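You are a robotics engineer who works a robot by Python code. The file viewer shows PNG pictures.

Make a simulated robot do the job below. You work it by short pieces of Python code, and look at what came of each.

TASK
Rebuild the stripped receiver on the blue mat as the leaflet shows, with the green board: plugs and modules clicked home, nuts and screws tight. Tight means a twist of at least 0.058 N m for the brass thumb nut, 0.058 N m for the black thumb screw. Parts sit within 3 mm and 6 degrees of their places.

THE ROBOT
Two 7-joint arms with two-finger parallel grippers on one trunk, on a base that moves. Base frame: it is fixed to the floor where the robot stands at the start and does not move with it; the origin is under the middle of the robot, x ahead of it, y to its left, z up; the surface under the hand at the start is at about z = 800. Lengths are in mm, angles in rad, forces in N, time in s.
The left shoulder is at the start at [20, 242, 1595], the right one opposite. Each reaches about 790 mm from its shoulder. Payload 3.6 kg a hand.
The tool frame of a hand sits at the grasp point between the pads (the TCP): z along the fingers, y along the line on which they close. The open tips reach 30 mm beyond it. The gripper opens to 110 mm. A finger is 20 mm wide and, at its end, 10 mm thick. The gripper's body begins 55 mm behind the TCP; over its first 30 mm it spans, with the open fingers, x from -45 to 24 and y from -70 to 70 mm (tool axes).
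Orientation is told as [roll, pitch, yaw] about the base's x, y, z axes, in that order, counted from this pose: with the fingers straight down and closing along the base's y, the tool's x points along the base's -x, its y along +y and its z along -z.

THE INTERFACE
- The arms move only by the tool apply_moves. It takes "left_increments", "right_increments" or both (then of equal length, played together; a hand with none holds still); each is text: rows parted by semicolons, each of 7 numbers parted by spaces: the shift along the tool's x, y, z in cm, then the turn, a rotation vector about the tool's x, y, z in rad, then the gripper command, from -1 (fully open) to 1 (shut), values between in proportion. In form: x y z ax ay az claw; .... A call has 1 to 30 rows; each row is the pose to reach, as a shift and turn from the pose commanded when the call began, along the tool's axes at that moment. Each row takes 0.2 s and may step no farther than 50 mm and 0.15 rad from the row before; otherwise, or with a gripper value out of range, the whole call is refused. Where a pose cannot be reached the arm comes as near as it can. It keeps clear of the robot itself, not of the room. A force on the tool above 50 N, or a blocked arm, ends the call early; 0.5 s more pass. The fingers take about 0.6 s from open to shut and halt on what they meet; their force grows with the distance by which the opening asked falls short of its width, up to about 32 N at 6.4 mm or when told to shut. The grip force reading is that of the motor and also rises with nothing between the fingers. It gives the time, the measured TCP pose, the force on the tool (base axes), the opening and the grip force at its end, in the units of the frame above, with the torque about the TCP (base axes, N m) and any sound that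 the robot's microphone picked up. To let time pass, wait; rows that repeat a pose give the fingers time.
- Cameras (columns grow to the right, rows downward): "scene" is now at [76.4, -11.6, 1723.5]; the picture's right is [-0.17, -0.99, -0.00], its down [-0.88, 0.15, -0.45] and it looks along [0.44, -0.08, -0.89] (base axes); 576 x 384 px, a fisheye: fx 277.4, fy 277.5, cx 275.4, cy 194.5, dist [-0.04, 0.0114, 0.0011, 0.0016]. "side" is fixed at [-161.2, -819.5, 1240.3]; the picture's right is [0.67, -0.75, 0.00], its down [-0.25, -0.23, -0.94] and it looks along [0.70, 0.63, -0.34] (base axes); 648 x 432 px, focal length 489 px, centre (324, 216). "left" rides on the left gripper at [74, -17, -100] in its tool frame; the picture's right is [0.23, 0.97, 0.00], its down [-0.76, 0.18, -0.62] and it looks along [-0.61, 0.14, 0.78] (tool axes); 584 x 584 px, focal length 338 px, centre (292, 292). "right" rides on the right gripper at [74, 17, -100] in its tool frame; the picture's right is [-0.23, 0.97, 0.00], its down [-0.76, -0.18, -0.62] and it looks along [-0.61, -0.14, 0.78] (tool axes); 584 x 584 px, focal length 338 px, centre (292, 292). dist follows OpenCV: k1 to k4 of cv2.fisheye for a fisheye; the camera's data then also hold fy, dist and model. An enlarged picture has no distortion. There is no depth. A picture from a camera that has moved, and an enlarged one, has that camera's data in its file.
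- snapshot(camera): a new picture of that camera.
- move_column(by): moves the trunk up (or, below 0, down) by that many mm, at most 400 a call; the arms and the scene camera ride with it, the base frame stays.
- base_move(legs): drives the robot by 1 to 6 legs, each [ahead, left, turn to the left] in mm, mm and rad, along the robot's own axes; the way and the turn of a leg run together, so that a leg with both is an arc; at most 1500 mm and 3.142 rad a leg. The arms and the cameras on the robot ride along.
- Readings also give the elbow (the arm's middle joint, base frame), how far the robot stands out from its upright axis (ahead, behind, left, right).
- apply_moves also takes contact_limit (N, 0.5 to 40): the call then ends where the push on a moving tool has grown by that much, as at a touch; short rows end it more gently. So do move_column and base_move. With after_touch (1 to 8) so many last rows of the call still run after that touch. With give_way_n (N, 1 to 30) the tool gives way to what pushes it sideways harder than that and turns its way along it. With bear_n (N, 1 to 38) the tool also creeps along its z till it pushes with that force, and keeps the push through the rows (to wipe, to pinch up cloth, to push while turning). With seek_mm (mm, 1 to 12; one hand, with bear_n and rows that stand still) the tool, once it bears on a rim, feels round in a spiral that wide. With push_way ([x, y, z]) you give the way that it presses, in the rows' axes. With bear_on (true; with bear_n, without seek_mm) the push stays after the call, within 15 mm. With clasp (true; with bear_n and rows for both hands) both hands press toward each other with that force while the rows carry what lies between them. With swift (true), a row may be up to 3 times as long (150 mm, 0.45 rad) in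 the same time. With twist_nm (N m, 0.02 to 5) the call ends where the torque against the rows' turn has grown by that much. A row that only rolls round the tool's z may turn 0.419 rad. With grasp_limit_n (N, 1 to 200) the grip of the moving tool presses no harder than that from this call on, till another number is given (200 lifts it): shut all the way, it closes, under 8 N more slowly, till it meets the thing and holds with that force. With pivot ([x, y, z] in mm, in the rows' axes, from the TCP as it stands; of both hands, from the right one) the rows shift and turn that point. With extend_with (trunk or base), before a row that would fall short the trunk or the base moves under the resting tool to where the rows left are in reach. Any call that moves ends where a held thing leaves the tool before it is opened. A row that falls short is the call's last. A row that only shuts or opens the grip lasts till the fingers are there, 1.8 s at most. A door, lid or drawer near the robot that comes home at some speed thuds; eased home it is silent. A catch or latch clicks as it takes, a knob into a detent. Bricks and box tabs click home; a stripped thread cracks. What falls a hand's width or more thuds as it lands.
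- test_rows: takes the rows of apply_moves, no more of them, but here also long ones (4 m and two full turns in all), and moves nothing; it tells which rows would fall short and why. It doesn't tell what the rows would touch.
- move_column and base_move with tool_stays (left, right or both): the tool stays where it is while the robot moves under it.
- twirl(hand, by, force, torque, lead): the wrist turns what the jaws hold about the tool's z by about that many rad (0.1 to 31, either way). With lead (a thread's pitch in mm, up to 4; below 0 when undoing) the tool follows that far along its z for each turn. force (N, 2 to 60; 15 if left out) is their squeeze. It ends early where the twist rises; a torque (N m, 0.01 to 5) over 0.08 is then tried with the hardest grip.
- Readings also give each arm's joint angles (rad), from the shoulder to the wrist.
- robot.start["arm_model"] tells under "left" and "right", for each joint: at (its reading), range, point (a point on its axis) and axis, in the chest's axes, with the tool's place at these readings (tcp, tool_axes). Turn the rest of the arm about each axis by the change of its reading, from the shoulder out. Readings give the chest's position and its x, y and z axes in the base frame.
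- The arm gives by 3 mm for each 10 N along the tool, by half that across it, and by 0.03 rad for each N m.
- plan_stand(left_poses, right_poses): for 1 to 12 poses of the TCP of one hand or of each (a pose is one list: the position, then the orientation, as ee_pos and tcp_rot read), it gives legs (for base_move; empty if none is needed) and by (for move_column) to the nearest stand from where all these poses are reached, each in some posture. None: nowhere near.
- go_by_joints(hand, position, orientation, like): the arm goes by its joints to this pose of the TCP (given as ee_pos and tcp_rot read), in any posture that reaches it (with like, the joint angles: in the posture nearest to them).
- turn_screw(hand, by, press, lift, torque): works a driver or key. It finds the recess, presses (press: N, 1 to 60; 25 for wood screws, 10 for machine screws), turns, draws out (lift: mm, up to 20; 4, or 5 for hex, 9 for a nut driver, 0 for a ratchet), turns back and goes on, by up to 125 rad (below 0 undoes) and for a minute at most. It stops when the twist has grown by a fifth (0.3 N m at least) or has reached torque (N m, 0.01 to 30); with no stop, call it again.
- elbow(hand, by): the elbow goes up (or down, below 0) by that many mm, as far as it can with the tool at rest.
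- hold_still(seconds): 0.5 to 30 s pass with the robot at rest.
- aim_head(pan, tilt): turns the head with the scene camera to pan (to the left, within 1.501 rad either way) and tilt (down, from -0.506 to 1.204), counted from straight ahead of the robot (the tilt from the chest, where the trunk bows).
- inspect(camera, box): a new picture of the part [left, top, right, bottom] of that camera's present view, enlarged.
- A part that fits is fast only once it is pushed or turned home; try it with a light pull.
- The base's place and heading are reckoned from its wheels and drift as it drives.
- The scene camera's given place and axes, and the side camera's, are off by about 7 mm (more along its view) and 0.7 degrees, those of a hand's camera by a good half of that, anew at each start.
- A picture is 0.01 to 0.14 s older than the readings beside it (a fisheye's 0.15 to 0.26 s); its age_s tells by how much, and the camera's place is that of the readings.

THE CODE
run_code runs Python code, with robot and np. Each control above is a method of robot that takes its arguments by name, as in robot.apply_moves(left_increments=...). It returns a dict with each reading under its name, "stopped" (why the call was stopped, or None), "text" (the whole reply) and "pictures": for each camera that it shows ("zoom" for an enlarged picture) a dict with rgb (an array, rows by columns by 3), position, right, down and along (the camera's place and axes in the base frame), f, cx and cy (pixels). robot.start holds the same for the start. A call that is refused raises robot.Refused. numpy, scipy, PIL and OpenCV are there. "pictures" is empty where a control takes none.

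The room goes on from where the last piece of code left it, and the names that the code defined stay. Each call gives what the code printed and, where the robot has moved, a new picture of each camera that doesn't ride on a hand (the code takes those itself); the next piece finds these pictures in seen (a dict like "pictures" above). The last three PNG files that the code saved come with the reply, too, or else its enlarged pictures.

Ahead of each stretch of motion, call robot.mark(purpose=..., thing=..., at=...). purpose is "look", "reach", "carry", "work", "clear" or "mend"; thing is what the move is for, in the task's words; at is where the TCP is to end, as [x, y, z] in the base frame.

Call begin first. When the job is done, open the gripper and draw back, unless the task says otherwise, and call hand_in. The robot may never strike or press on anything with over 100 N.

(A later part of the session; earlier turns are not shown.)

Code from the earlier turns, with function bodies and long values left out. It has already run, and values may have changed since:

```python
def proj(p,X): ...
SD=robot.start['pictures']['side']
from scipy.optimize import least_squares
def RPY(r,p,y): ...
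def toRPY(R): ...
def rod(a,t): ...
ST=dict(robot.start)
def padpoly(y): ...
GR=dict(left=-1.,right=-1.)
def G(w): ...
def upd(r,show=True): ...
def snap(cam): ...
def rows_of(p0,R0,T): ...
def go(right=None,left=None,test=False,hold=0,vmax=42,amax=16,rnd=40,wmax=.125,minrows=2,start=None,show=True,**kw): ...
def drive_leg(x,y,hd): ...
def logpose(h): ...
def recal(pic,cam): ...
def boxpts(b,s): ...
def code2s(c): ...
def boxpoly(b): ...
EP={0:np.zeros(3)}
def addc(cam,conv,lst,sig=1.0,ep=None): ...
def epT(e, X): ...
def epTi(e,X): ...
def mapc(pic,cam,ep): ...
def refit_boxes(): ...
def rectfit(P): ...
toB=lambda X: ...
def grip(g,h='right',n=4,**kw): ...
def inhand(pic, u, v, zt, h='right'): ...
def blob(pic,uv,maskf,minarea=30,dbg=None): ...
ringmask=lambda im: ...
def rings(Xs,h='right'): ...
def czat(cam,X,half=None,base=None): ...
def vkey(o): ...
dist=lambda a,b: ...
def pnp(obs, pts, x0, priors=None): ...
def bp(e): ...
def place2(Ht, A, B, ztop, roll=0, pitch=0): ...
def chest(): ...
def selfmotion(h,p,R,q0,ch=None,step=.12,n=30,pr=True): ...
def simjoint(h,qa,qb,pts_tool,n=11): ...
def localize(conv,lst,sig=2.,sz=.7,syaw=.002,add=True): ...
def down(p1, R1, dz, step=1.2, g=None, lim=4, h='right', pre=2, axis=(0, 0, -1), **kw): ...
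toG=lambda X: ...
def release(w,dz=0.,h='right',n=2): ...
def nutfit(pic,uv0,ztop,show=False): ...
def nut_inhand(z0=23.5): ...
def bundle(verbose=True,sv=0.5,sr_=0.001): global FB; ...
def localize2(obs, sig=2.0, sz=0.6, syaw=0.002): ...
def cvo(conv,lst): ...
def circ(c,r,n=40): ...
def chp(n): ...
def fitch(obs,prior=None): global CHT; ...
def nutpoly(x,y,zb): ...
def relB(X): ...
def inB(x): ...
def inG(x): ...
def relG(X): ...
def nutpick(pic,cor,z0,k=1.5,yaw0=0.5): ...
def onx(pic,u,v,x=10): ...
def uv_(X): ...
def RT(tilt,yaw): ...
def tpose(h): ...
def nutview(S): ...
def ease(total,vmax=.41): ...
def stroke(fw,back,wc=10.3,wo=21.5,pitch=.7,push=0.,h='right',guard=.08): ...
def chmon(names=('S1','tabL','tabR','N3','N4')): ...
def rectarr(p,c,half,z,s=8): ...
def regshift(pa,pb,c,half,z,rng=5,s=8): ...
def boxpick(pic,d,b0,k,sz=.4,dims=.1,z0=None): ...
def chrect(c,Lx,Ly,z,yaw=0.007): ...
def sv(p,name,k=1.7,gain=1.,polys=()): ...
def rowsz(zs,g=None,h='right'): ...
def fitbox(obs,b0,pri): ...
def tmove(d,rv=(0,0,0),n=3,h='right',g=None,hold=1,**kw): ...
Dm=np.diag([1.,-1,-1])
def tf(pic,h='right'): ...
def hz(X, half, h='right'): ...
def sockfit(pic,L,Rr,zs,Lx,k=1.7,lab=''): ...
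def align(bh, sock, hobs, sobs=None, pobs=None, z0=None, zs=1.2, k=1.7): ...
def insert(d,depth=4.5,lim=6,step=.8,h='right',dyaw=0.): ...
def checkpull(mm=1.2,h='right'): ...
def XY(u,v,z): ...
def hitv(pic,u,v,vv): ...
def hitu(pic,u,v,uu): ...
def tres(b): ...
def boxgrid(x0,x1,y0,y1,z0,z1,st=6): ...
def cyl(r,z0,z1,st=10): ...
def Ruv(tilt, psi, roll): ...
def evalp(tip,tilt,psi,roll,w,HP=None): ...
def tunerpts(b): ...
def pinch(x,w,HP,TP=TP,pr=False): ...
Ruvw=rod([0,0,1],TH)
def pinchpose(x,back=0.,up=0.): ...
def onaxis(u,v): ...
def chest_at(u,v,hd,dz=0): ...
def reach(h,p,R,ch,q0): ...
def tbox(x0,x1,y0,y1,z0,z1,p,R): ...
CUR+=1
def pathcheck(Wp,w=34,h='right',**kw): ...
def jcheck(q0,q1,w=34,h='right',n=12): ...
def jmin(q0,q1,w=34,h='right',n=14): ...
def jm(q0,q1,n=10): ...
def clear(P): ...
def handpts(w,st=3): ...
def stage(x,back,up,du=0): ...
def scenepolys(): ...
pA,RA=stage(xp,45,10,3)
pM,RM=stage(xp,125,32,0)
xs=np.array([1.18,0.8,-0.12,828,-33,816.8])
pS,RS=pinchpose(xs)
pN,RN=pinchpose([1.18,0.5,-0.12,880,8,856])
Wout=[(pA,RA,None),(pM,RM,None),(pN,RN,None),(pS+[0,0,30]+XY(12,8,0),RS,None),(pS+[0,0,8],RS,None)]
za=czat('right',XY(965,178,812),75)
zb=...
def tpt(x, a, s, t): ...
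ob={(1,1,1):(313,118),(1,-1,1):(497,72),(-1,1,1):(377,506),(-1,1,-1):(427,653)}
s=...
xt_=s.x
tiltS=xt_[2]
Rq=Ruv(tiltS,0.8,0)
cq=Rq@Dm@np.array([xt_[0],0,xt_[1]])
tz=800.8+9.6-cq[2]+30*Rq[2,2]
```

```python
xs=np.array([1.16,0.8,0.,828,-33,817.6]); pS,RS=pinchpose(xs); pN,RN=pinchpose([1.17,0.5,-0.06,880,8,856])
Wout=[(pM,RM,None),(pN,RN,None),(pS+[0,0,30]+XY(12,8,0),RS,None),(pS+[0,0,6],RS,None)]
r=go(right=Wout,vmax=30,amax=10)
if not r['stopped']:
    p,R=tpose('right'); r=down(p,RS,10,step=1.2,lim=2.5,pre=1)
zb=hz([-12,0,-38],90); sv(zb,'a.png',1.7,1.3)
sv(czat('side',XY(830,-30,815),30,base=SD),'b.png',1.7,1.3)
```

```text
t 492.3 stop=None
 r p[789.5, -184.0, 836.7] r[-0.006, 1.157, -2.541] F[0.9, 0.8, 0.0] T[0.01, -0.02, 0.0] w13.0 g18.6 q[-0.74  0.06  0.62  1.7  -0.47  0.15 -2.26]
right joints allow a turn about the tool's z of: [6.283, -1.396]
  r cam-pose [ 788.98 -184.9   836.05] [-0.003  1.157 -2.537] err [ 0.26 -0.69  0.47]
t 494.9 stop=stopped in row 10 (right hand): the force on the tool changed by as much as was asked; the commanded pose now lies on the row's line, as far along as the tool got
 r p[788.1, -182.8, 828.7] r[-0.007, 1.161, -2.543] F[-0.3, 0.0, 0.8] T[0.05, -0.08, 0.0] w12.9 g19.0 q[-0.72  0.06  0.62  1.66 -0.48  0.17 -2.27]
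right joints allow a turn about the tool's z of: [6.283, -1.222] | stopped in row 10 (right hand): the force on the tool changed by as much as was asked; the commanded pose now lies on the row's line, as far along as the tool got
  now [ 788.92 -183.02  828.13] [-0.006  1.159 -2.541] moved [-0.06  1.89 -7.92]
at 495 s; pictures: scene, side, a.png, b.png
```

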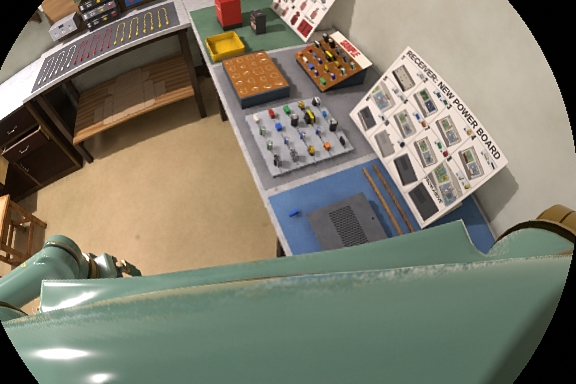

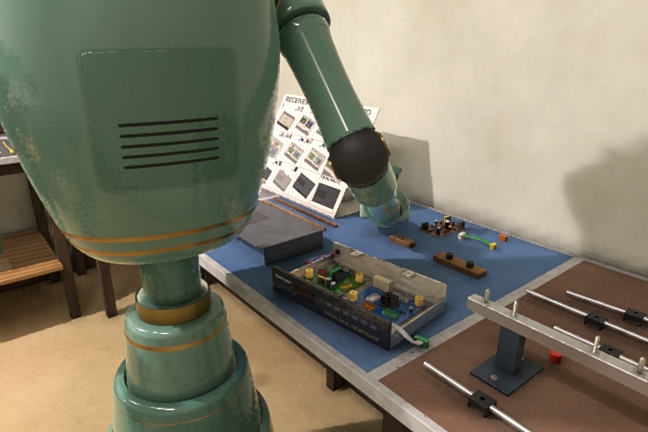

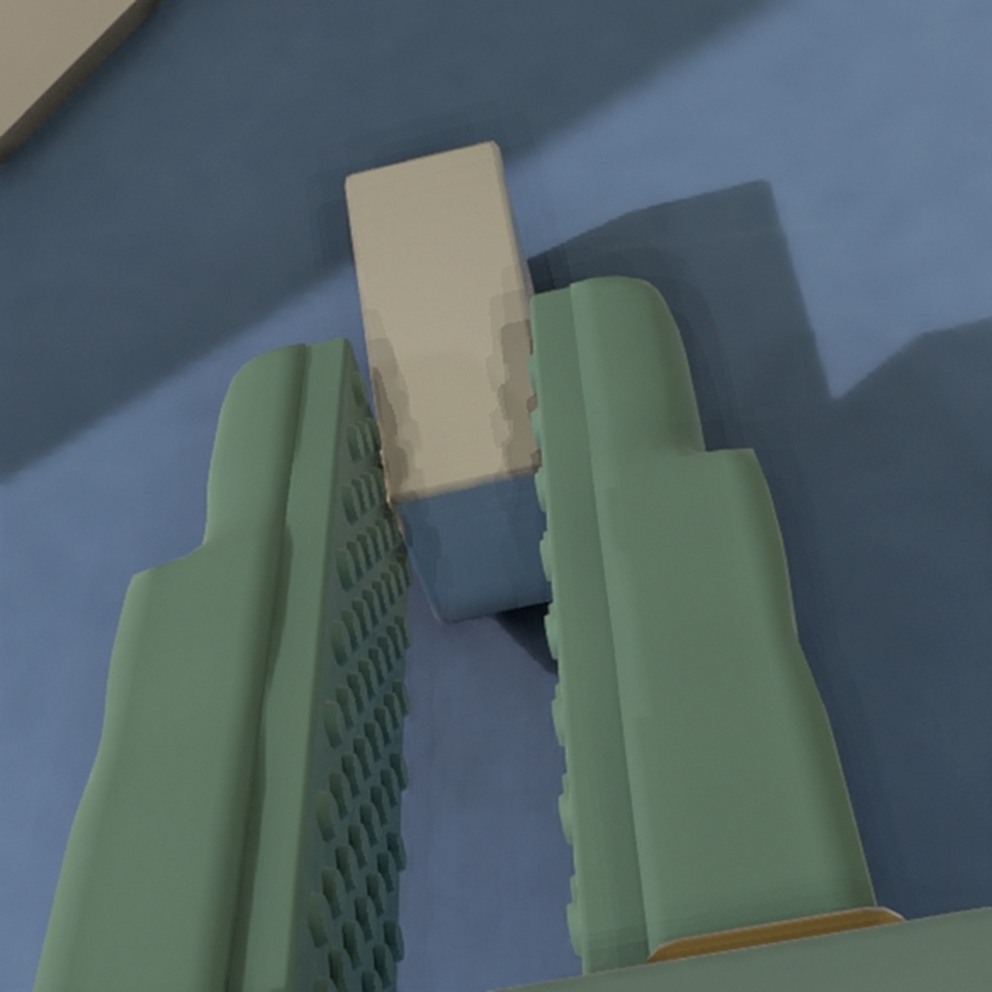

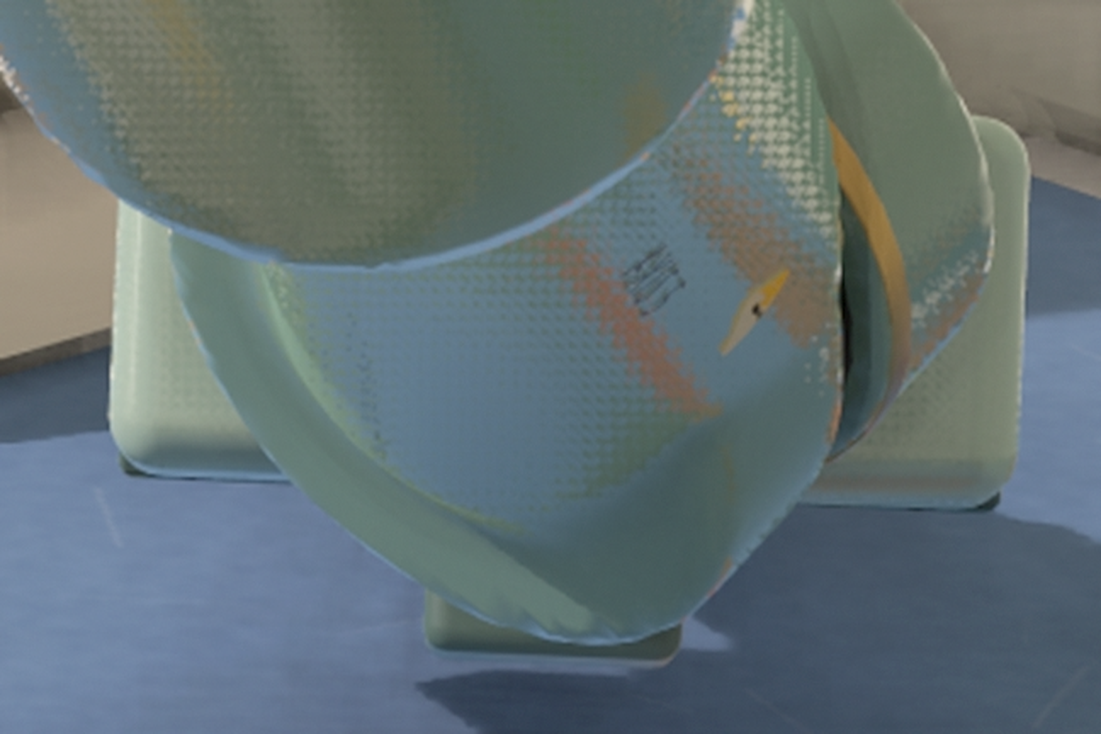

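```python
p,R=tpose('right'); ch=chest(); qn=np.array(ST['right_joint angles'])
tc=p+R@Dm@np.array([xt_[0],0,xt_[1]]); print('tuner centre',uv_(tc))
p1=p-R[:,2]*12+[0,0,55]; R1=Ruvw@Ruv(0.85,0.8,0)
q1,e,m,_=reach('right',p1,R1,ch,qn); print(q1.round(2),e,m); go(right=[(p1,R1,None)],test=True)
ph=np.array([tc[0],tc[1],875.]); Rh=RPY(0,0,0.606)
q2,e,m,_=reach('right',ph,Rh,ch,np.array([-.6,.7,.3,1.6,1.3,-1.6,1.0])); print(q2.round(2),e,m)
for q,el,m in selfmotion('right',ph,Rh,q2,step=.3,n=6,pr=False): print(q.round(2),uv_(el).round(),'%.2f'%m,jm(q1,q,16))
```

```text
tuner centre [835.6 -24.3 807.9]
[-1.13  0.63  0.4   2.06 -0.38 -0.52 -1.39] 62.36348433095911 0.020000000000000018
5 rows: every row is in reach
[-0.84  0.99  0.49  1.77  1.5  -1.4   0.89] 2.598230415638671e-13 0.3080246023969164
[-1.41  1.35  0.65  1.77  1.57 -0.9   0.9 ] [ 782. -215. 1276.] -0.25 {'wall': 91, 'table': 34, 'leaf': 14}
[-1.19  1.26  0.53  1.77  1.55 -1.03  0.9 ] [ 771. -233. 1255.] -0.04 {'wall': 95, 'table': 26, 'leaf': 14}
[-1.    1.14  0.48  1.77  1.53 -1.2   0.9 ] [ 754. -252. 1224.] 0.15 {'wall': 97, 'table': 22, 'leaf': 14}
[-0.84  0.99  0.49  1.77  1.5  -1.4   0.89] [ 730. -265. 1186.] 0.31 {'wall': 96, 'table': 22, 'leaf': 14}
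[-0.7   0.84  0.53  1.77  1.47 -1.61  0.87] [ 702. -269. 1145.] 0.45 {'wall': 87, 'table': 23, 'leaf': 14}
[-0.57  0.69  0.6   1.77  1.43 -1.81  0.84] [ 672. -260. 1104.] 0.58 {'wall': 78, 'table': 26, 'leaf': 14}
[-0.44  0.54  0.69  1.77  1.38 -2.01  0.8 ] [ 642. -240. 1067.] 0.72 {'wall': 67, 'table': 30, 'leaf': 14}
[-0.3   0.41  0.79  1.77  1.32 -2.19  0.74] [ 614. -208. 1036.] 0.67 {'wall': 56, 'table': 35, 'leaf': 14}
[-0.15  0.29  0.9   1.77  1.22 -2.34  0.66] [ 589. -167. 1014.] 0.53 {'wall': 42, 'table': 40, 'leaf': 14}
at 495 s; pictures: scene, side
```

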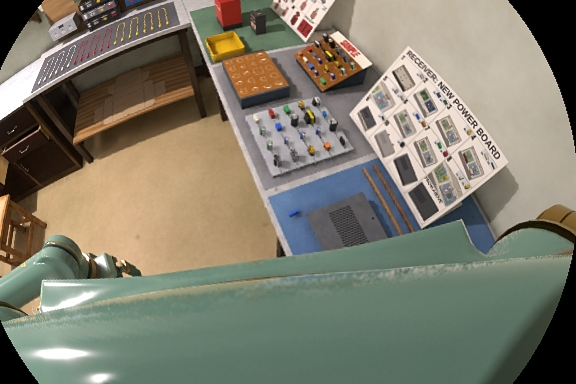

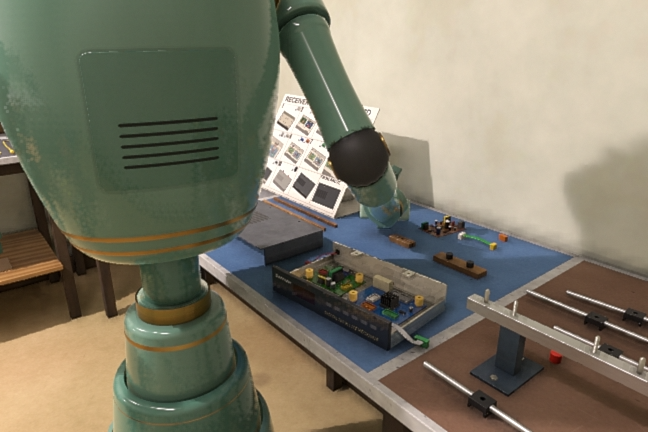

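```python
p,R=tpose('right')
robot.mark(purpose='clear',thing='grey tuner module',at=[float(x) for x in p+[0,0,65]])
r=robot.apply_moves(right_increments=rowsz([0,0],g=G(30)),grasp_limit_n=200); GR['right']=G(30); upd(r)
p,R=tpose('right'); zb=czat('right',tc,70)
b0=np.array([tc[0],tc[1],-0.965,13.6,35.3,800.9,820.1]); sv(zb,'a.png',1.7,1.3,boxpoly(b0))
W1=[(p+[0,0,22]-R[:,2]*5,R,None),(p+[0,0,68]+XY(5,-12,0),Ruvw@Ruv(1.0,0.78,0),None)]
go(right=W1,test=True); r=go(right=W1,rnd=15)
q1=np.array(ST['right_joint angles']); ch=chest(); ph=np.array([tc[0],tc[1],880.])+XY(-3,-14,0)
q2,e,m,_=reach('right',ph,Rh,ch,np.array([-.6,.7,.3,1.6,1.3,-1.6,1.0]))
for q,el,m in selfmotion('right',ph,Rh,q2,step=.3,n=6,pr=False): print(q.round(2),uv_(el).round(),'%.2f'%m,jm(q1,q,16))
```

```text
t 495.7 stop=None
 r p[789.1, -182.5, 829.5] r[-0.007, 1.161, -2.543] F[0.8, 0.0, -0.6] T[0.0, 0.0, 0.01] w30.1 g0.0 q[-0.72  0.06  0.62  1.66 -0.48  0.17 -2.27]
right joints allow a turn about the tool's z of: [6.283, -1.222]
5 rows: every row is in reach
t 497.2 stop=None
 r p[792.9, -194.8, 897.3] r[0.003, 1.002, -2.515] F[1.1, 0.7, 0.5] T[0.01, 0.02, -0.03] w30.1 g0.0 q[-1.05  0.32  0.55  1.99 -0.23 -0.21 -1.99]
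right joints allow a turn about the tool's z of: [4.014, -1.745]
  r cam-pose [ 793.83 -197.02  897.73] [ 0.004  1.004 -2.514] err [ 1.01 -1.56  0.86]
[-1.46  1.3   0.71  1.8   1.55 -0.92  0.89] [ 775. -231. 1279.] -0.31 {'wall': 82, 'table': 49, 'leaf': 28}
[-1.25  1.21  0.6   1.8   1.54 -1.05  0.89] [ 763. -249. 1256.] -0.09 {'wall': 92, 'table': 37, 'leaf': 28}
[-1.06  1.09  0.55  1.8   1.52 -1.23  0.88] [ 744. -267. 1224.] 0.10 {'wall': 97, 'table': 28, 'leaf': 28}
[-0.89  0.94  0.55  1.8   1.5  -1.43  0.87] [ 720. -279. 1185.] 0.26 {'wall': 99, 'table': 22, 'leaf': 28}
[-0.74  0.8   0.59  1.8   1.47 -1.64  0.85] [ 692. -280. 1144.] 0.41 {'wall': 96, 'table': 19, 'leaf': 28}
[-0.6   0.65  0.66  1.8   1.44 -1.84  0.82] [ 662. -270. 1103.] 0.55 {'wall': 92, 'table': 17, 'leaf': 28}
[-0.46  0.51  0.74  1.8   1.4  -2.04  0.79] [ 632. -247. 1066.] 0.69 {'wall': 87, 'table': 18, 'leaf': 28}
[-0.32  0.38  0.84  1.8   1.34 -2.23  0.73] [ 605. -214. 1035.] 0.64 {'wall': 80, 'table': 20, 'leaf': 28}
[-0.17  0.26  0.95  1.8   1.25 -2.38  0.65] [ 582. -172. 1012.] 0.49 {'wall': 69, 'table': 26, 'leaf': 28}
at 497 s; pictures: scene, side, a.png
```

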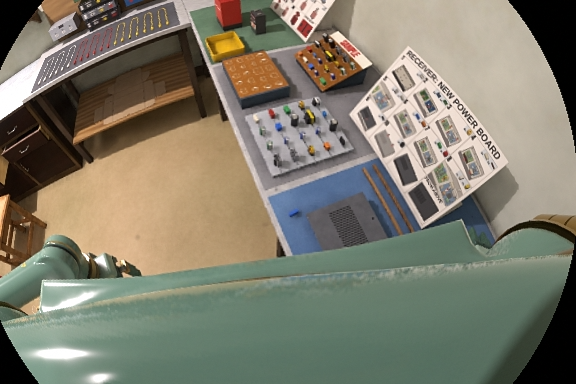

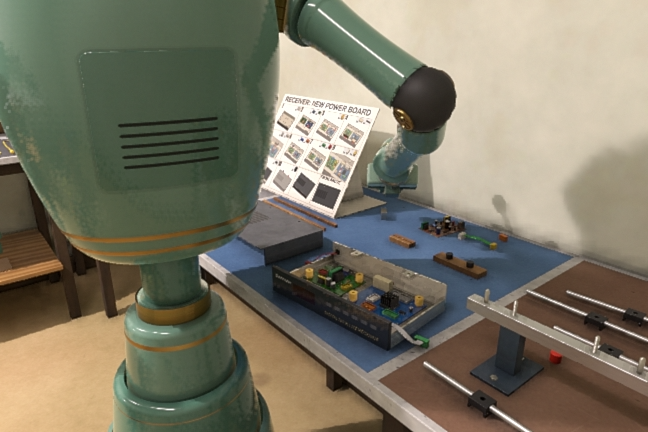

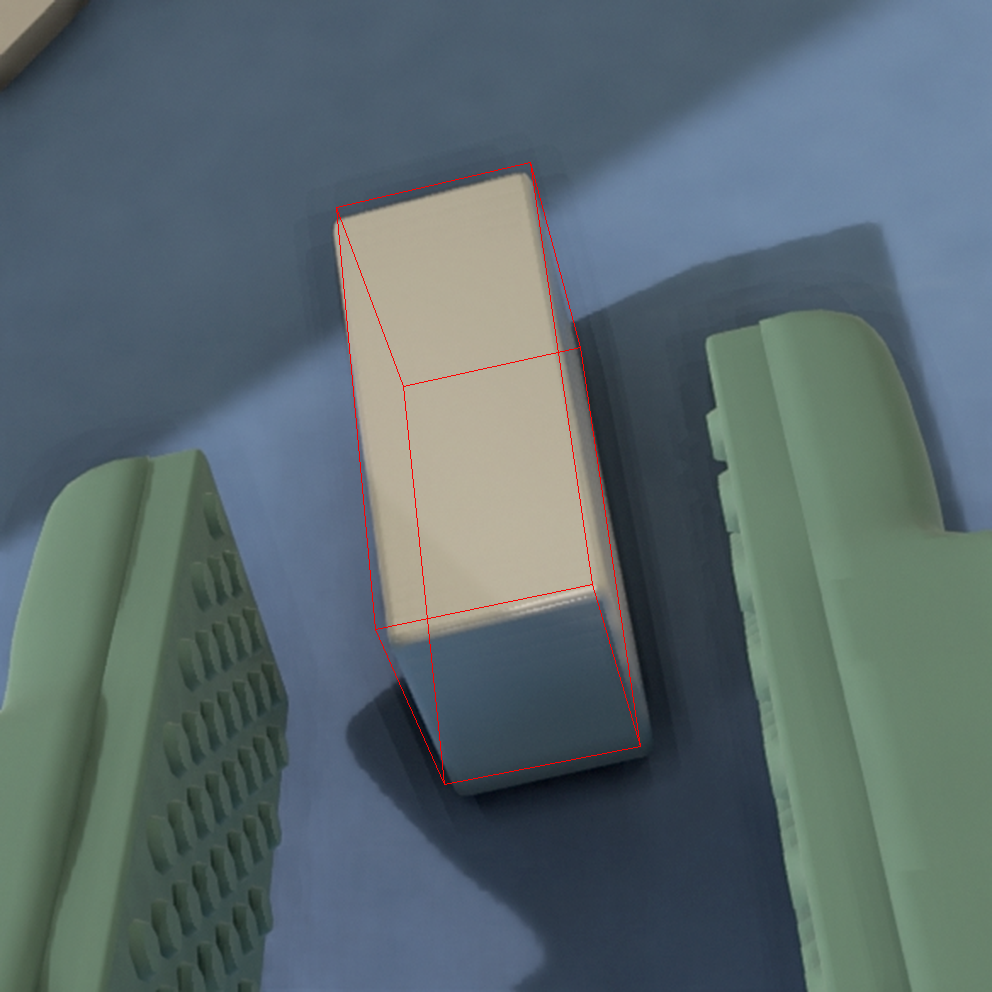

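```python
ph=np.array([tc[0],tc[1],912.])+XY(-3,-14,0)
q2,e,m,_=reach('right',ph,Rh,ch,np.array([-.6,.7,.3,1.6,1.3,-1.6,1.0]))
for q,el,m in selfmotion('right',ph,Rh,q2,step=.3,n=4,pr=False): print(q.round(2),uv_(el).round(),'%.2f'%m,jm(q1,q,16))
jcheck(q1,q2,w=30,n=8)
```

```text
[-0.46  0.52  0.8   1.88  1.51 -2.2   0.89] [ 636. -248. 1069.] 0.63 {'wall': 86, 'table': 34, 'leaf': 30}
[-0.61  0.65  0.73  1.88  1.53 -1.98  0.9 ] [ 663. -273. 1106.] 0.54 {'wall': 89, 'table': 35, 'leaf': 30}
[-0.77  0.79  0.69  1.88  1.55 -1.77  0.91] [ 690. -286. 1148.] 0.38 {'wall': 90, 'table': 37, 'leaf': 30}
[-0.93  0.92  0.68  1.88  1.57 -1.56  0.91] [ 715. -288. 1190.] 0.22 {'wall': 90, 'table': 42, 'leaf': 30}
[-1.11  1.04  0.7   1.88  1.58 -1.36  0.91] [ 737. -280. 1229.] 0.04 {'wall': 88, 'table': 49, 'leaf': 30}
[-1.32  1.14  0.77  1.88  1.59 -1.19  0.91] [ 754. -266. 1262.] -0.17 {'wall': 82, 'table': 60, 'leaf': 30}
[-1.54  1.22  0.88  1.88  1.6  -1.05  0.9 ] [ 766. -250. 1288.] -0.39 {'wall': 72, 'table': 73, 'leaf': 30}
0.00 [814.1 -62.1 898.9] wrist [ 701. -176. 1001.] {'wall': (143, 'finger'), 'table': (75, 'finger'), 'strut': (153, 'finger'), 'leaf': (76, 'finger')}
0.12 [839.  -65.9 895.2] wrist [ 722. -163. 1009.] {'wall': (122, 'finger'), 'table': (63, 'finger'), 'strut': (159, 'finger'), 'leaf': (92, 'finger')}
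0.25 [856.8 -68.2 890.3] wrist [ 741. -148. 1018.] {'wall': (112, 'cam'), 'table': (53, 'finger'), 'strut': (161, 'finger'), 'leaf': (83, 'body')}
0.38 [867.1 -68.4 885.7] wrist [ 760. -133. 1029.] {'wall': (96, 'finger'), 'table': (47, 'finger'), 'strut': (161, 'body'), 'leaf': (81, 'body')}
0.50 [870.4 -66.3 882.7] wrist [ 778. -116. 1041.] {'wall': (89, 'finger'), 'table': (45, 'finger'), 'strut': (163, 'body'), 'leaf': (84, 'body')}
0.62 [867.4 -61.7 882.9] wrist [ 794.  -98. 1054.] {'wall': (93, 'finger'), 'table': (46, 'finger'), 'strut': (155, 'body'), 'leaf': (78, 'body')}
0.75 [859.2 -55.2 887.4] wrist [ 808.  -79. 1069.] {'wall': (94, 'body'), 'table': (53, 'finger'), 'strut': (144, 'body'), 'leaf': (64, 'body')}
0.88 [847.1 -47.1 897. ] wrist [ 822.  -59. 1085.] {'wall': (96, 'body'), 'table': (66, 'finger'), 'strut': (132, 'body'), 'leaf': (49, 'body')}
1.00 [832.6 -38.3 912. ] wrist [ 833.  -38. 1102.] {'wall': (106, 'body'), 'table': (84, 'finger'), 'strut': (111, 'body'), 'leaf': (29, 'body')}
at 497 s; pictures: none, as the robot has not moved
```

```python
robot.mark(purpose='reach',thing='grey tuner module',at=[float(tc[0]),float(tc[1]),841.])
r=robot.go_by_joints(hand='right',position=[float(x) for x in ph],orientation=[0.,0.,0.606],like=[-0.85,0.86,0.68,1.88,1.56,-1.66,0.91]); upd(r)
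zb=czat('right',tc,45); sv(zb,'a.png',1.7,1.3,boxpoly(b0))
```

```text
t 500.4 stop=None
 r p[814.9, -173.8, 912.1] r[0.006, -0.002, 0.605] F[-0.8, 0.4, -0.1] T[-0.01, -0.01, -0.01] w30.1 g0.0 q[-0.8   0.81  0.7   1.89  1.56 -1.72  0.91]
at 500 s; pictures: scene, side, a.png
```

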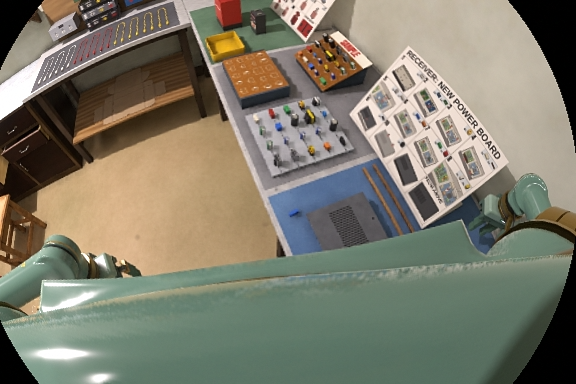

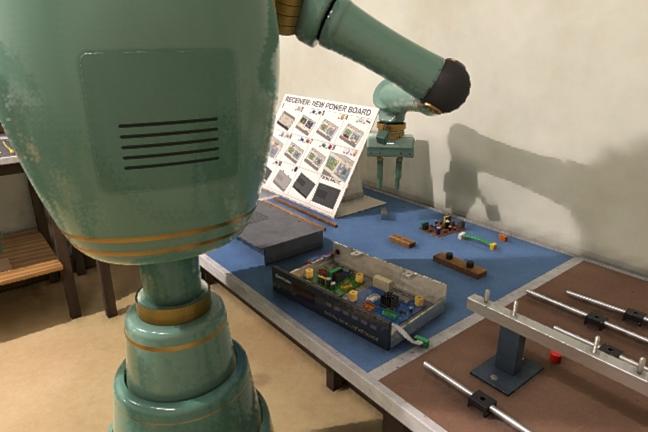

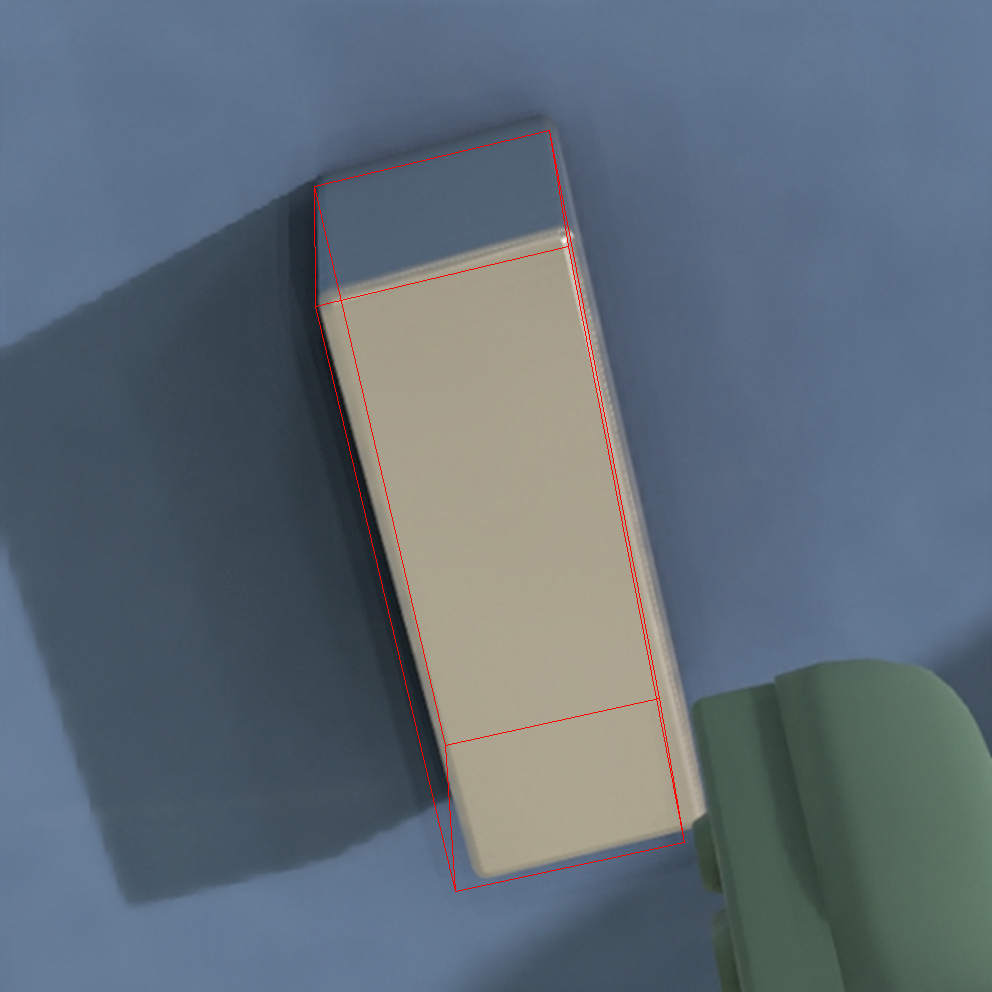

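```python
b=boxpick(zb,{'BRB':(317,177),'FRB':(555,113),'BRT':(317,297),'FRT':(573,228),'BLT':(478,882),'FLT':(705,822)},b0,1.7,sz=.6,dims=.3)
Rg=RPY(0,0,b[2]+np.pi/2); tg=np.array([b[0],b[1],b[6]-8.5+30])
pathcheck([(tg+[0,0,22],Rg,G(24)),(tg,Rg,None)],w=24,vmax=22,amax=8,rnd=12)
r=go(right=[(tg+[0,0,22],Rg,G(24)),(tg,Rg,None)],vmax=22,amax=8,rnd=12)
bh=np.array([0,0,0,b[4],b[3],-21.5-(b[6]-b[5]),-21.5]); zh=hz([0,0,-30],70); sv(zh,'a.png',1.7,1.3,boxpoly(bh))
```

```text
box [ 819.231 -160.899   -0.934   13.734   35.333  800.967  820.176] res [-0.   0.3 -0.8 -0.1  0.7 -0.1 -0.   0.  -0.6 -0.8  0.8  0.7  0.4  0.1  0.1  0.1]
[833.2 -36.  907.7] [-0.79  0.81  0.67  1.87  1.54 -1.71  0.9 ] e0 elb [ 696. -285. 1153.] {'wall': (106, 'body'), 'table': (80, 'finger'), 'strut': (108, 'body'), 'leaf': (26, 'body')}
[833.6 -32.9 896.1] [-0.75  0.81  0.63  1.84  1.51 -1.69  0.88] e0 elb [ 696. -280. 1147.] {'wall': (105, 'body'), 'table': (68, 'finger'), 'strut': (105, 'body'), 'leaf': (23, 'body')}
[834.1 -27.8 877.3] [-0.7   0.81  0.56  1.79  1.47 -1.65  0.84] e0 elb [ 696. -272. 1138.] {'wall': (104, 'body'), 'table': (50, 'finger'), 'strut': (101, 'body'), 'leaf': (18, 'body')}
[834.5 -24.4 858.2] [-0.64  0.79  0.5   1.73  1.42 -1.61  0.81] e0 elb [ 694. -264. 1128.] {'wall': (104, 'body'), 'table': (31, 'finger'), 'strut': (97, 'body'), 'leaf': (15, 'body')}
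[834.5 -24.2 846.2] [-0.62  0.78  0.47  1.7   1.39 -1.59  0.78] e0 elb [ 691. -261. 1122.] {'wall': (104, 'body'), 'table': (19, 'finger'), 'strut': (97, 'body'), 'leaf': (14, 'body')}
[834.5 -24.2 841.7] [-0.6   0.78  0.46  1.68  1.38 -1.58  0.77] e0 elb [ 690. -259. 1119.] {'wall': (104, 'body'), 'table': (14, 'finger'), 'strut': (97, 'body'), 'leaf': (14, 'body')}
t 502.0 stop=None
 r p[819.4, -162.2, 841.0] r[0.0, 0.001, 0.635] F[-0.1, 0.1, -0.3] T[-0.01, -0.05, -0.02] w24.4 g0.1 q[-0.61  0.77  0.47  1.69  1.38 -1.58  0.77]
right joints allow a turn about the tool's z of: [4.538, -3.84]
  r cam-pose [ 819.82 -163.01  840.79] [-0.005 -0.     0.635] err [ 0.59 -2.11 -0.89]
at 502 s; pictures: scene, side, a.png
```

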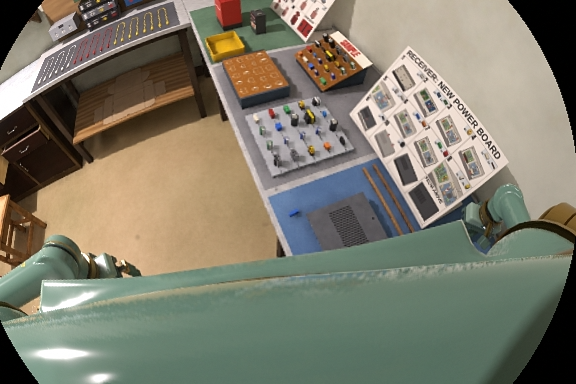

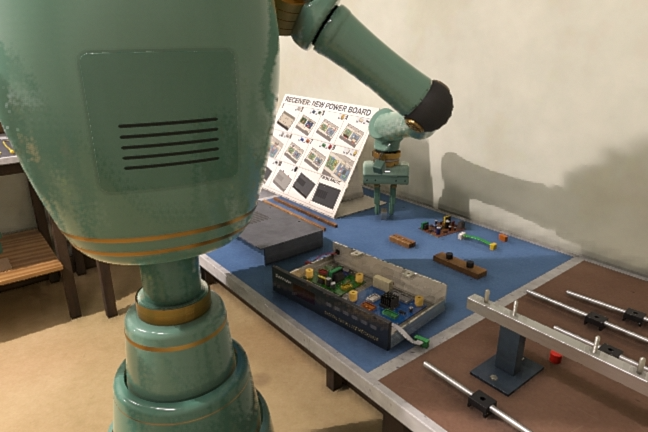

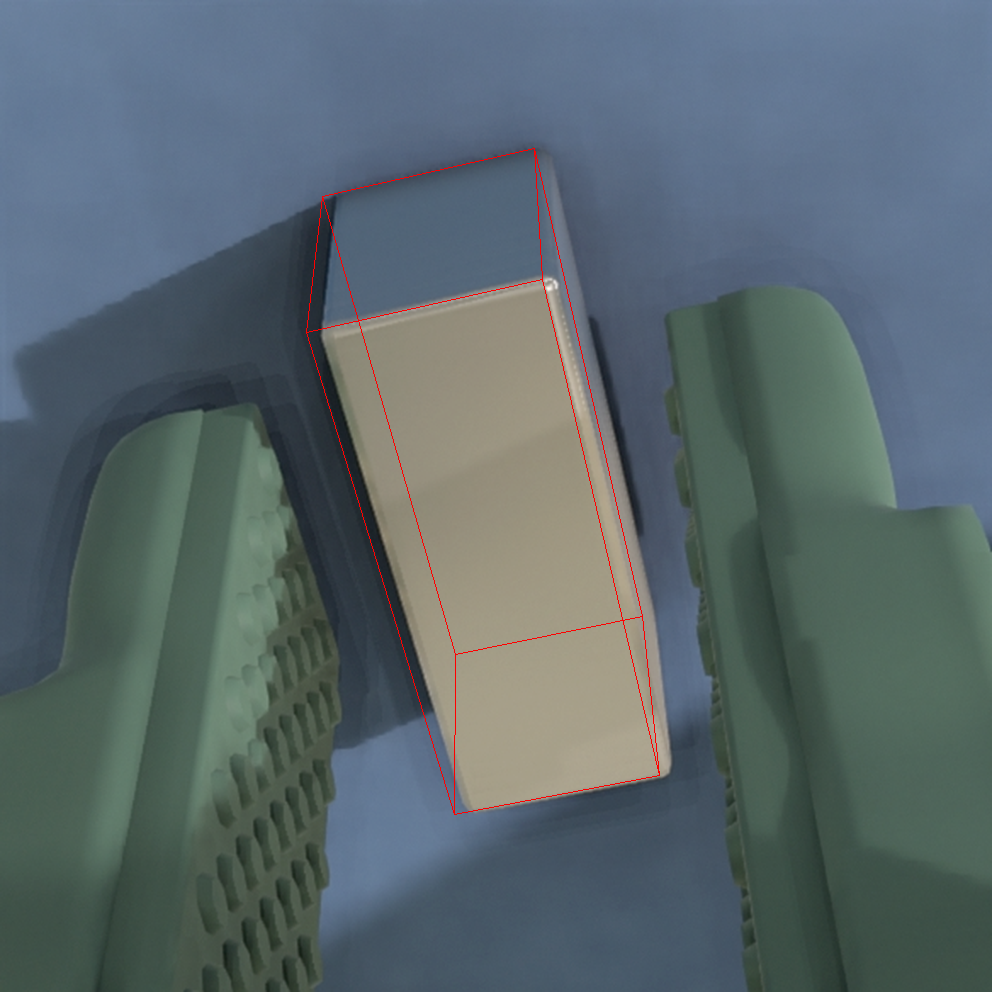

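```python
r=grip(1.,n=1)
zh=hz([0,0,-30],70); sv(zh,'a.png',1.7,1.3,boxpoly(bh))
tk=chp(inB([29.18,-8.23,5])); print(tk)
robot.mark(purpose='carry',thing='grey tuner module',at=[float(x) for x in tk+[0,0,38]])
p,R=tpose('right')
Wp=[(p+[0,0,30],R,None),(p+XY(-40,-15,70),RPY(0,0,1.0),None),(np.array([652,-88,925.]),RPY(0,0,2.336),None)]
go(right=Wp,test=True,rnd=20); pathcheck(Wp,w=14,rnd=20)
```

```text
t 502.5 stop=None
 r p[818.5, -162.1, 840.5] r[0.0, 0.001, 0.635] F[-0.3, 0.1, 0.0] T[0.0, 0.02, -0.01] w12.7 g31.5 q[-0.61  0.77  0.47  1.69  1.38 -1.58  0.77]
right joints allow a turn about the tool's z of: [4.538, -3.84]
[ 478.787 -433.84   820.9  ]
17 rows: every row is in reach
[835.5 -26.2 849.5] [-0.63  0.78  0.49  1.71  1.4  -1.6   0.79] e0 elb [ 691. -262. 1123.] {'wall': (103, 'body'), 'table': (22, 'finger'), 'strut': (99, 'body'), 'leaf': (16, 'body')}
[831.6 -27.6 873. ] [-0.69  0.8   0.55  1.79  1.45 -1.65  0.81] e0 elb [ 695. -272. 1136.] {'wall': (106, 'body'), 'table': (45, 'finger'), 'strut': (101, 'body'), 'leaf': (18, 'body')}
[818.5 -32.5 887.2] [-0.76  0.8   0.59  1.88  1.47 -1.67  0.74] e0 elb [ 692. -284. 1145.] {'wall': (117, 'body'), 'table': (60, 'finger'), 'strut': (109, 'body'), 'leaf': (31, 'body')}
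[805.3 -37.5 900.4] [-0.82  0.79  0.64  1.96  1.49 -1.69  0.67] e0 elb [ 688. -294. 1153.] {'wall': (129, 'body'), 'table': (73, 'finger'), 'strut': (114, 'wrist'), 'leaf': (36, 'body')}
[792.3 -39.5 910.2] [-0.87  0.78  0.66  2.03  1.5  -1.71  0.59] e0 elb [ 685. -302. 1159.] {'wall': (142, 'body'), 'table': (83, 'finger'), 'strut': (116, 'wrist'), 'leaf': (43, 'body')}
[779.9 -34.2 911.9] [-0.87  0.78  0.64  2.07  1.49 -1.71  0.52] e0 elb [ 686. -302. 1160.] {'wall': (155, 'body'), 'table': (84, 'finger'), 'strut': (111, 'wrist'), 'leaf': (42, 'body')}
[767.4 -28.7 913.3] [-0.87  0.79  0.61  2.11  1.48 -1.71  0.46] e0 elb [ 687. -301. 1161.] {'wall': (169, 'body'), 'table': (86, 'finger'), 'strut': (106, 'wrist'), 'leaf': (42, 'body')}
[755.  -23.1 914.6] [-0.87  0.8   0.59  2.15  1.47 -1.72  0.39] e0 elb [ 690. -299. 1162.] {'wall': (184, 'body'), 'table': (87, 'finger'), 'strut': (100, 'wrist'), 'leaf': (47, 'body')}
[742.5 -17.6 915.9] [-0.87  0.82  0.56  2.18  1.45 -1.72  0.32] e0 elb [ 692. -297. 1163.] {'wall': (195, 'body'), 'table': (88, 'finger'), 'strut': (95, 'wrist'), 'leaf': (41, 'body')}
[730.1 -12.  917.3] [-0.87  0.83  0.52  2.22  1.44 -1.72  0.26] e0 elb [ 696. -294. 1164.] {'wall': (205, 'body'), 'table': (90, 'finger'), 'strut': (89, 'wrist'), 'leaf': (44, 'body')}
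[717.7  -6.5 918.6] [-0.86  0.85  0.49  2.25  1.43 -1.73  0.2 ] e0 elb [ 700. -290. 1165.] {'wall': (217, 'body'), 'table': (91, 'finger'), 'strut': (84, 'wrist'), 'leaf': (54, 'body')}
[705.2  -0.9 919.9] [-0.85  0.88  0.44  2.28  1.41 -1.73  0.14] e0 elb [ 705. -285. 1166.] {'wall': (229, 'body'), 'table': (92, 'finger'), 'strut': (78, 'wrist'), 'leaf': (61, 'finger')}
[692.8   4.6 921.2] [-0.83  0.9   0.4   2.31  1.4  -1.74  0.09] e0 elb [ 711. -279. 1166.] {'wall': (240, 'cam'), 'table': (94, 'finger'), 'strut': (72, 'wrist'), 'leaf': (69, 'finger')}
[680.3  10.1 922.6] [-0.81  0.93  0.35  2.34  1.39 -1.74  0.03] e0 elb [ 717. -272. 1167.] {'wall': (241, 'cam'), 'table': (95, 'finger'), 'strut': (64, 'body'), 'leaf': (76, 'finger')}
[668.   15.6 923.9] [-0.77  0.96  0.29  2.36  1.38 -1.75 -0.02] e0 elb [ 723. -263. 1167.] {'wall': (243, 'cam'), 'table': (96, 'finger'), 'strut': (56, 'body'), 'leaf': (84, 'finger')}
[660.4  19.  924.7] [-0.75  0.98  0.25  2.38  1.37 -1.75 -0.05] e0 elb [ 727. -258. 1168.] {'wall': (245, 'cam'), 'table': (97, 'finger'), 'strut': (51, 'body'), 'leaf': (90, 'finger')}
[657.6  20.3 925. ] [-0.74  0.99  0.23  2.38  1.37 -1.75 -0.06] e0 elb [ 729. -255. 1167.] {'wall': (246, 'cam'), 'table': (97, 'finger'), 'strut': (50, 'body'), 'leaf': (92, 'finger')}
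at 503 s; pictures: scene, side, a.png
```

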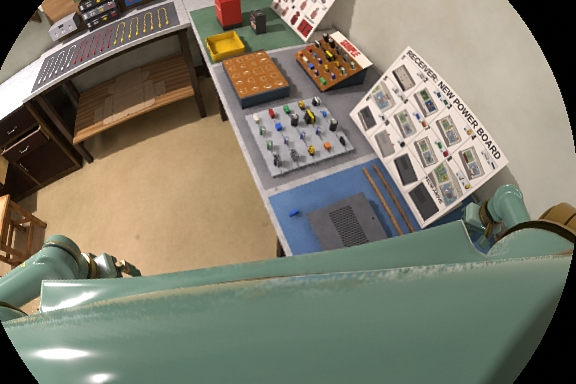

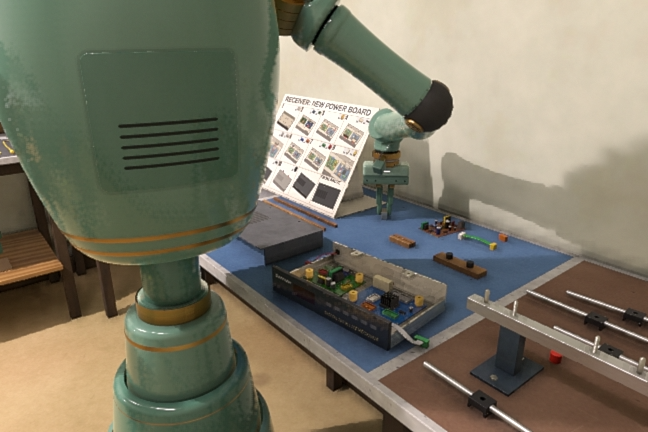

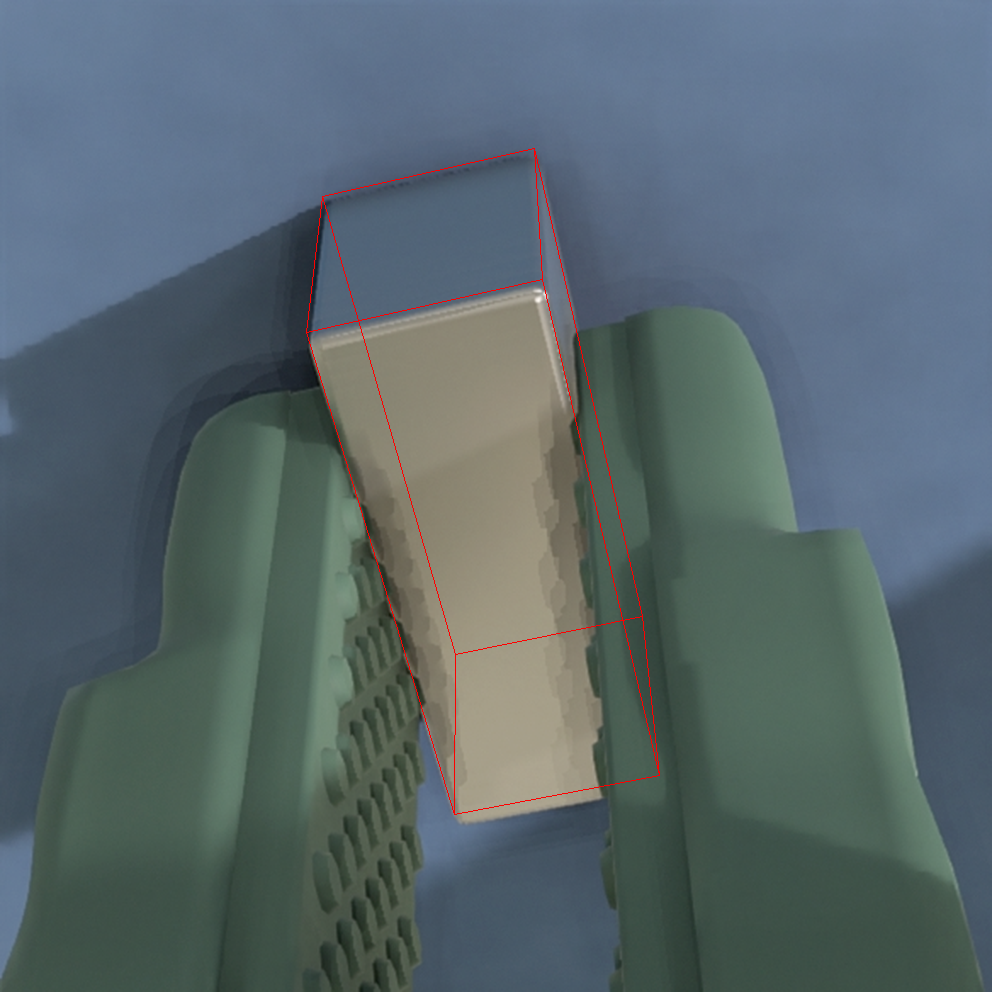

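```python
bh=boxpick(zh,{'BLB':(325,205),'BRB':(537,156),'BLT':(308,340),'BRT':(545,288),'FLT':(459,826)},bh,1.7,sz=.7)
r=go(right=Wp,rnd=20)
if not r['stopped'] and ST['right_gripper_width']>11:
    leg=drive_leg(168.3,-149.5,0.35); print(leg)
    r=robot.base_move(legs=[leg]); upd(r); CUR+=1; EP[CUR]=np.zeros(3); print(ST['robot x, y, heading'])
    pr=mapc(snap('right'),'right',CUR); p,R=tpose('right'); print(p,toRPY(R))
    def brect(c,Lx,Ly,z=5,f=None): 
        f=f or inB; return [chp(f([c[0]+sx*Lx/2,c[1]+sy*Ly/2,z])) for sx,sy in[(-1,1),(-1,-1),(1,-1),(1,1),(-1,1)]]
    sv(pr,'a.png',1.7,1.3,[brect((29.18,-8.23),17.8,39.2),brect((-6.45,22.08),22,12.6),[chp('N4')],[chp('tabR')],[chp('N3')]])
```

```text
box [ -0.309  -0.14    0.004  35.377  13.735 -40.115 -20.885] res [-0.1  0.1  0.  -0.2  0.3  0.6 -0.1  0.1 -0.2 -0.9  0.4  0.   0.1  0.8]
t 506.2 stop=None
 r p[650.5, -86.8, 927.5] r[0.006, -0.005, 2.337] F[-0.6, 0.7, 0.3] T[0.01, -0.02, -0.03] w12.7 g31.6 q[-0.74  0.98  0.24  2.39  1.38 -1.77 -0.06]
right joints allow a turn about the tool's z of: [3.142, -2.967]
  r cam-pose [650.47 -85.96 926.14] [ 0.004 -0.004  2.338] err [-1.53  2.04  1.14]
[-57.05245171938627, 30.436614966689778, -0.8350000000000001]
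t 508.7 stop=None
 r p[486.2, -422.9, 927.1] r[0.005, -0.005, 1.519] F[0.3, 0.8, 0.3] T[0.0, 0.05, -0.03] w12.7 g32.4 q[-0.74  0.98  0.25  2.39  1.38 -1.77 -0.06]
[168.0, -148.6, 0.372]
[ 487.354 -423.388  926.75 ] [ 0.004 -0.006  1.52 ]
at 509 s; pictures: scene, side, a.png
```

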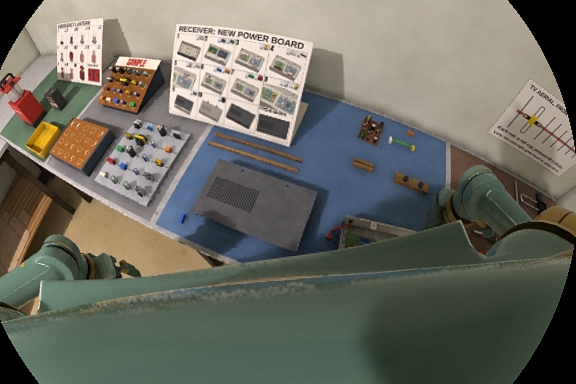

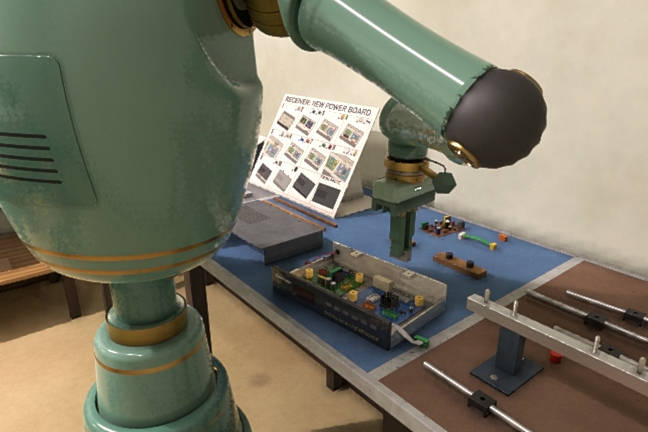

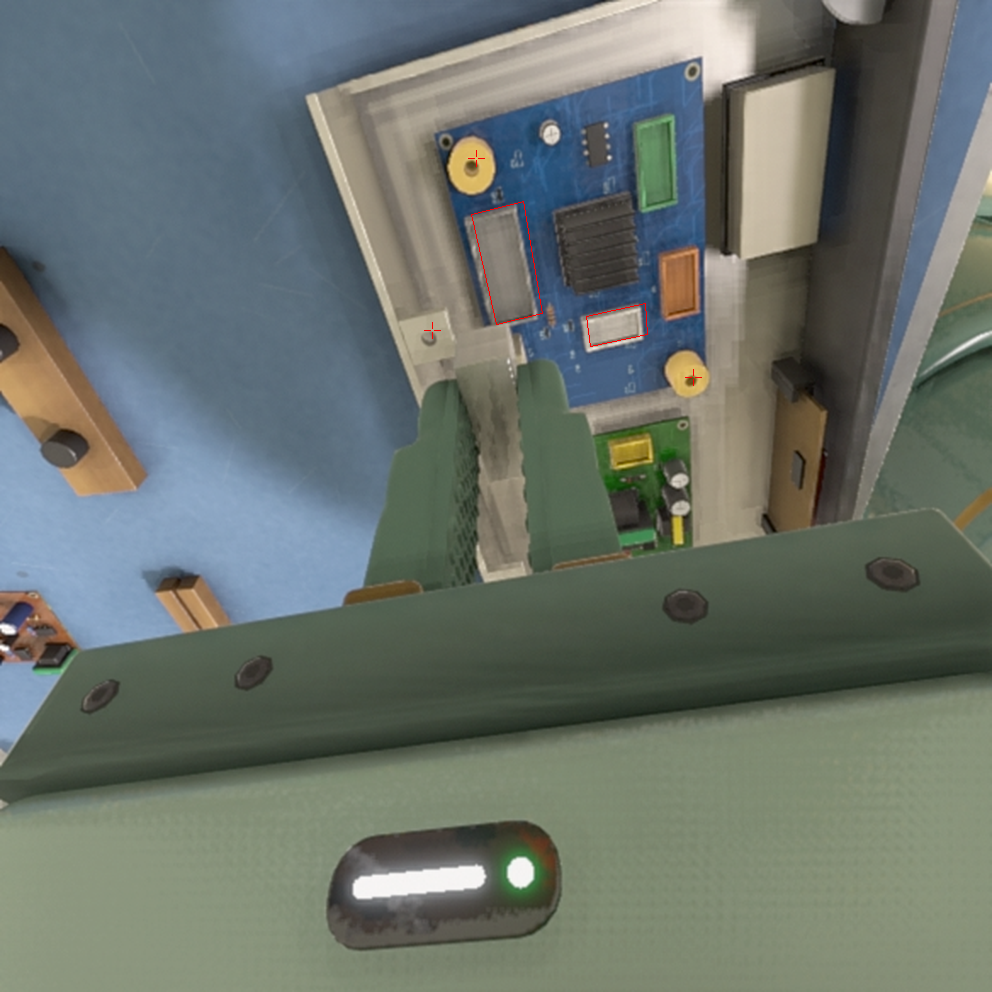

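```python
zq=czat('right',tk+[8,0,0],62); sv(zq,'a.png',1.7,1.2,[brect((29.18,-8.23),17.8,39.2)])
```

```text
at 509 s; pictures: a.png
```

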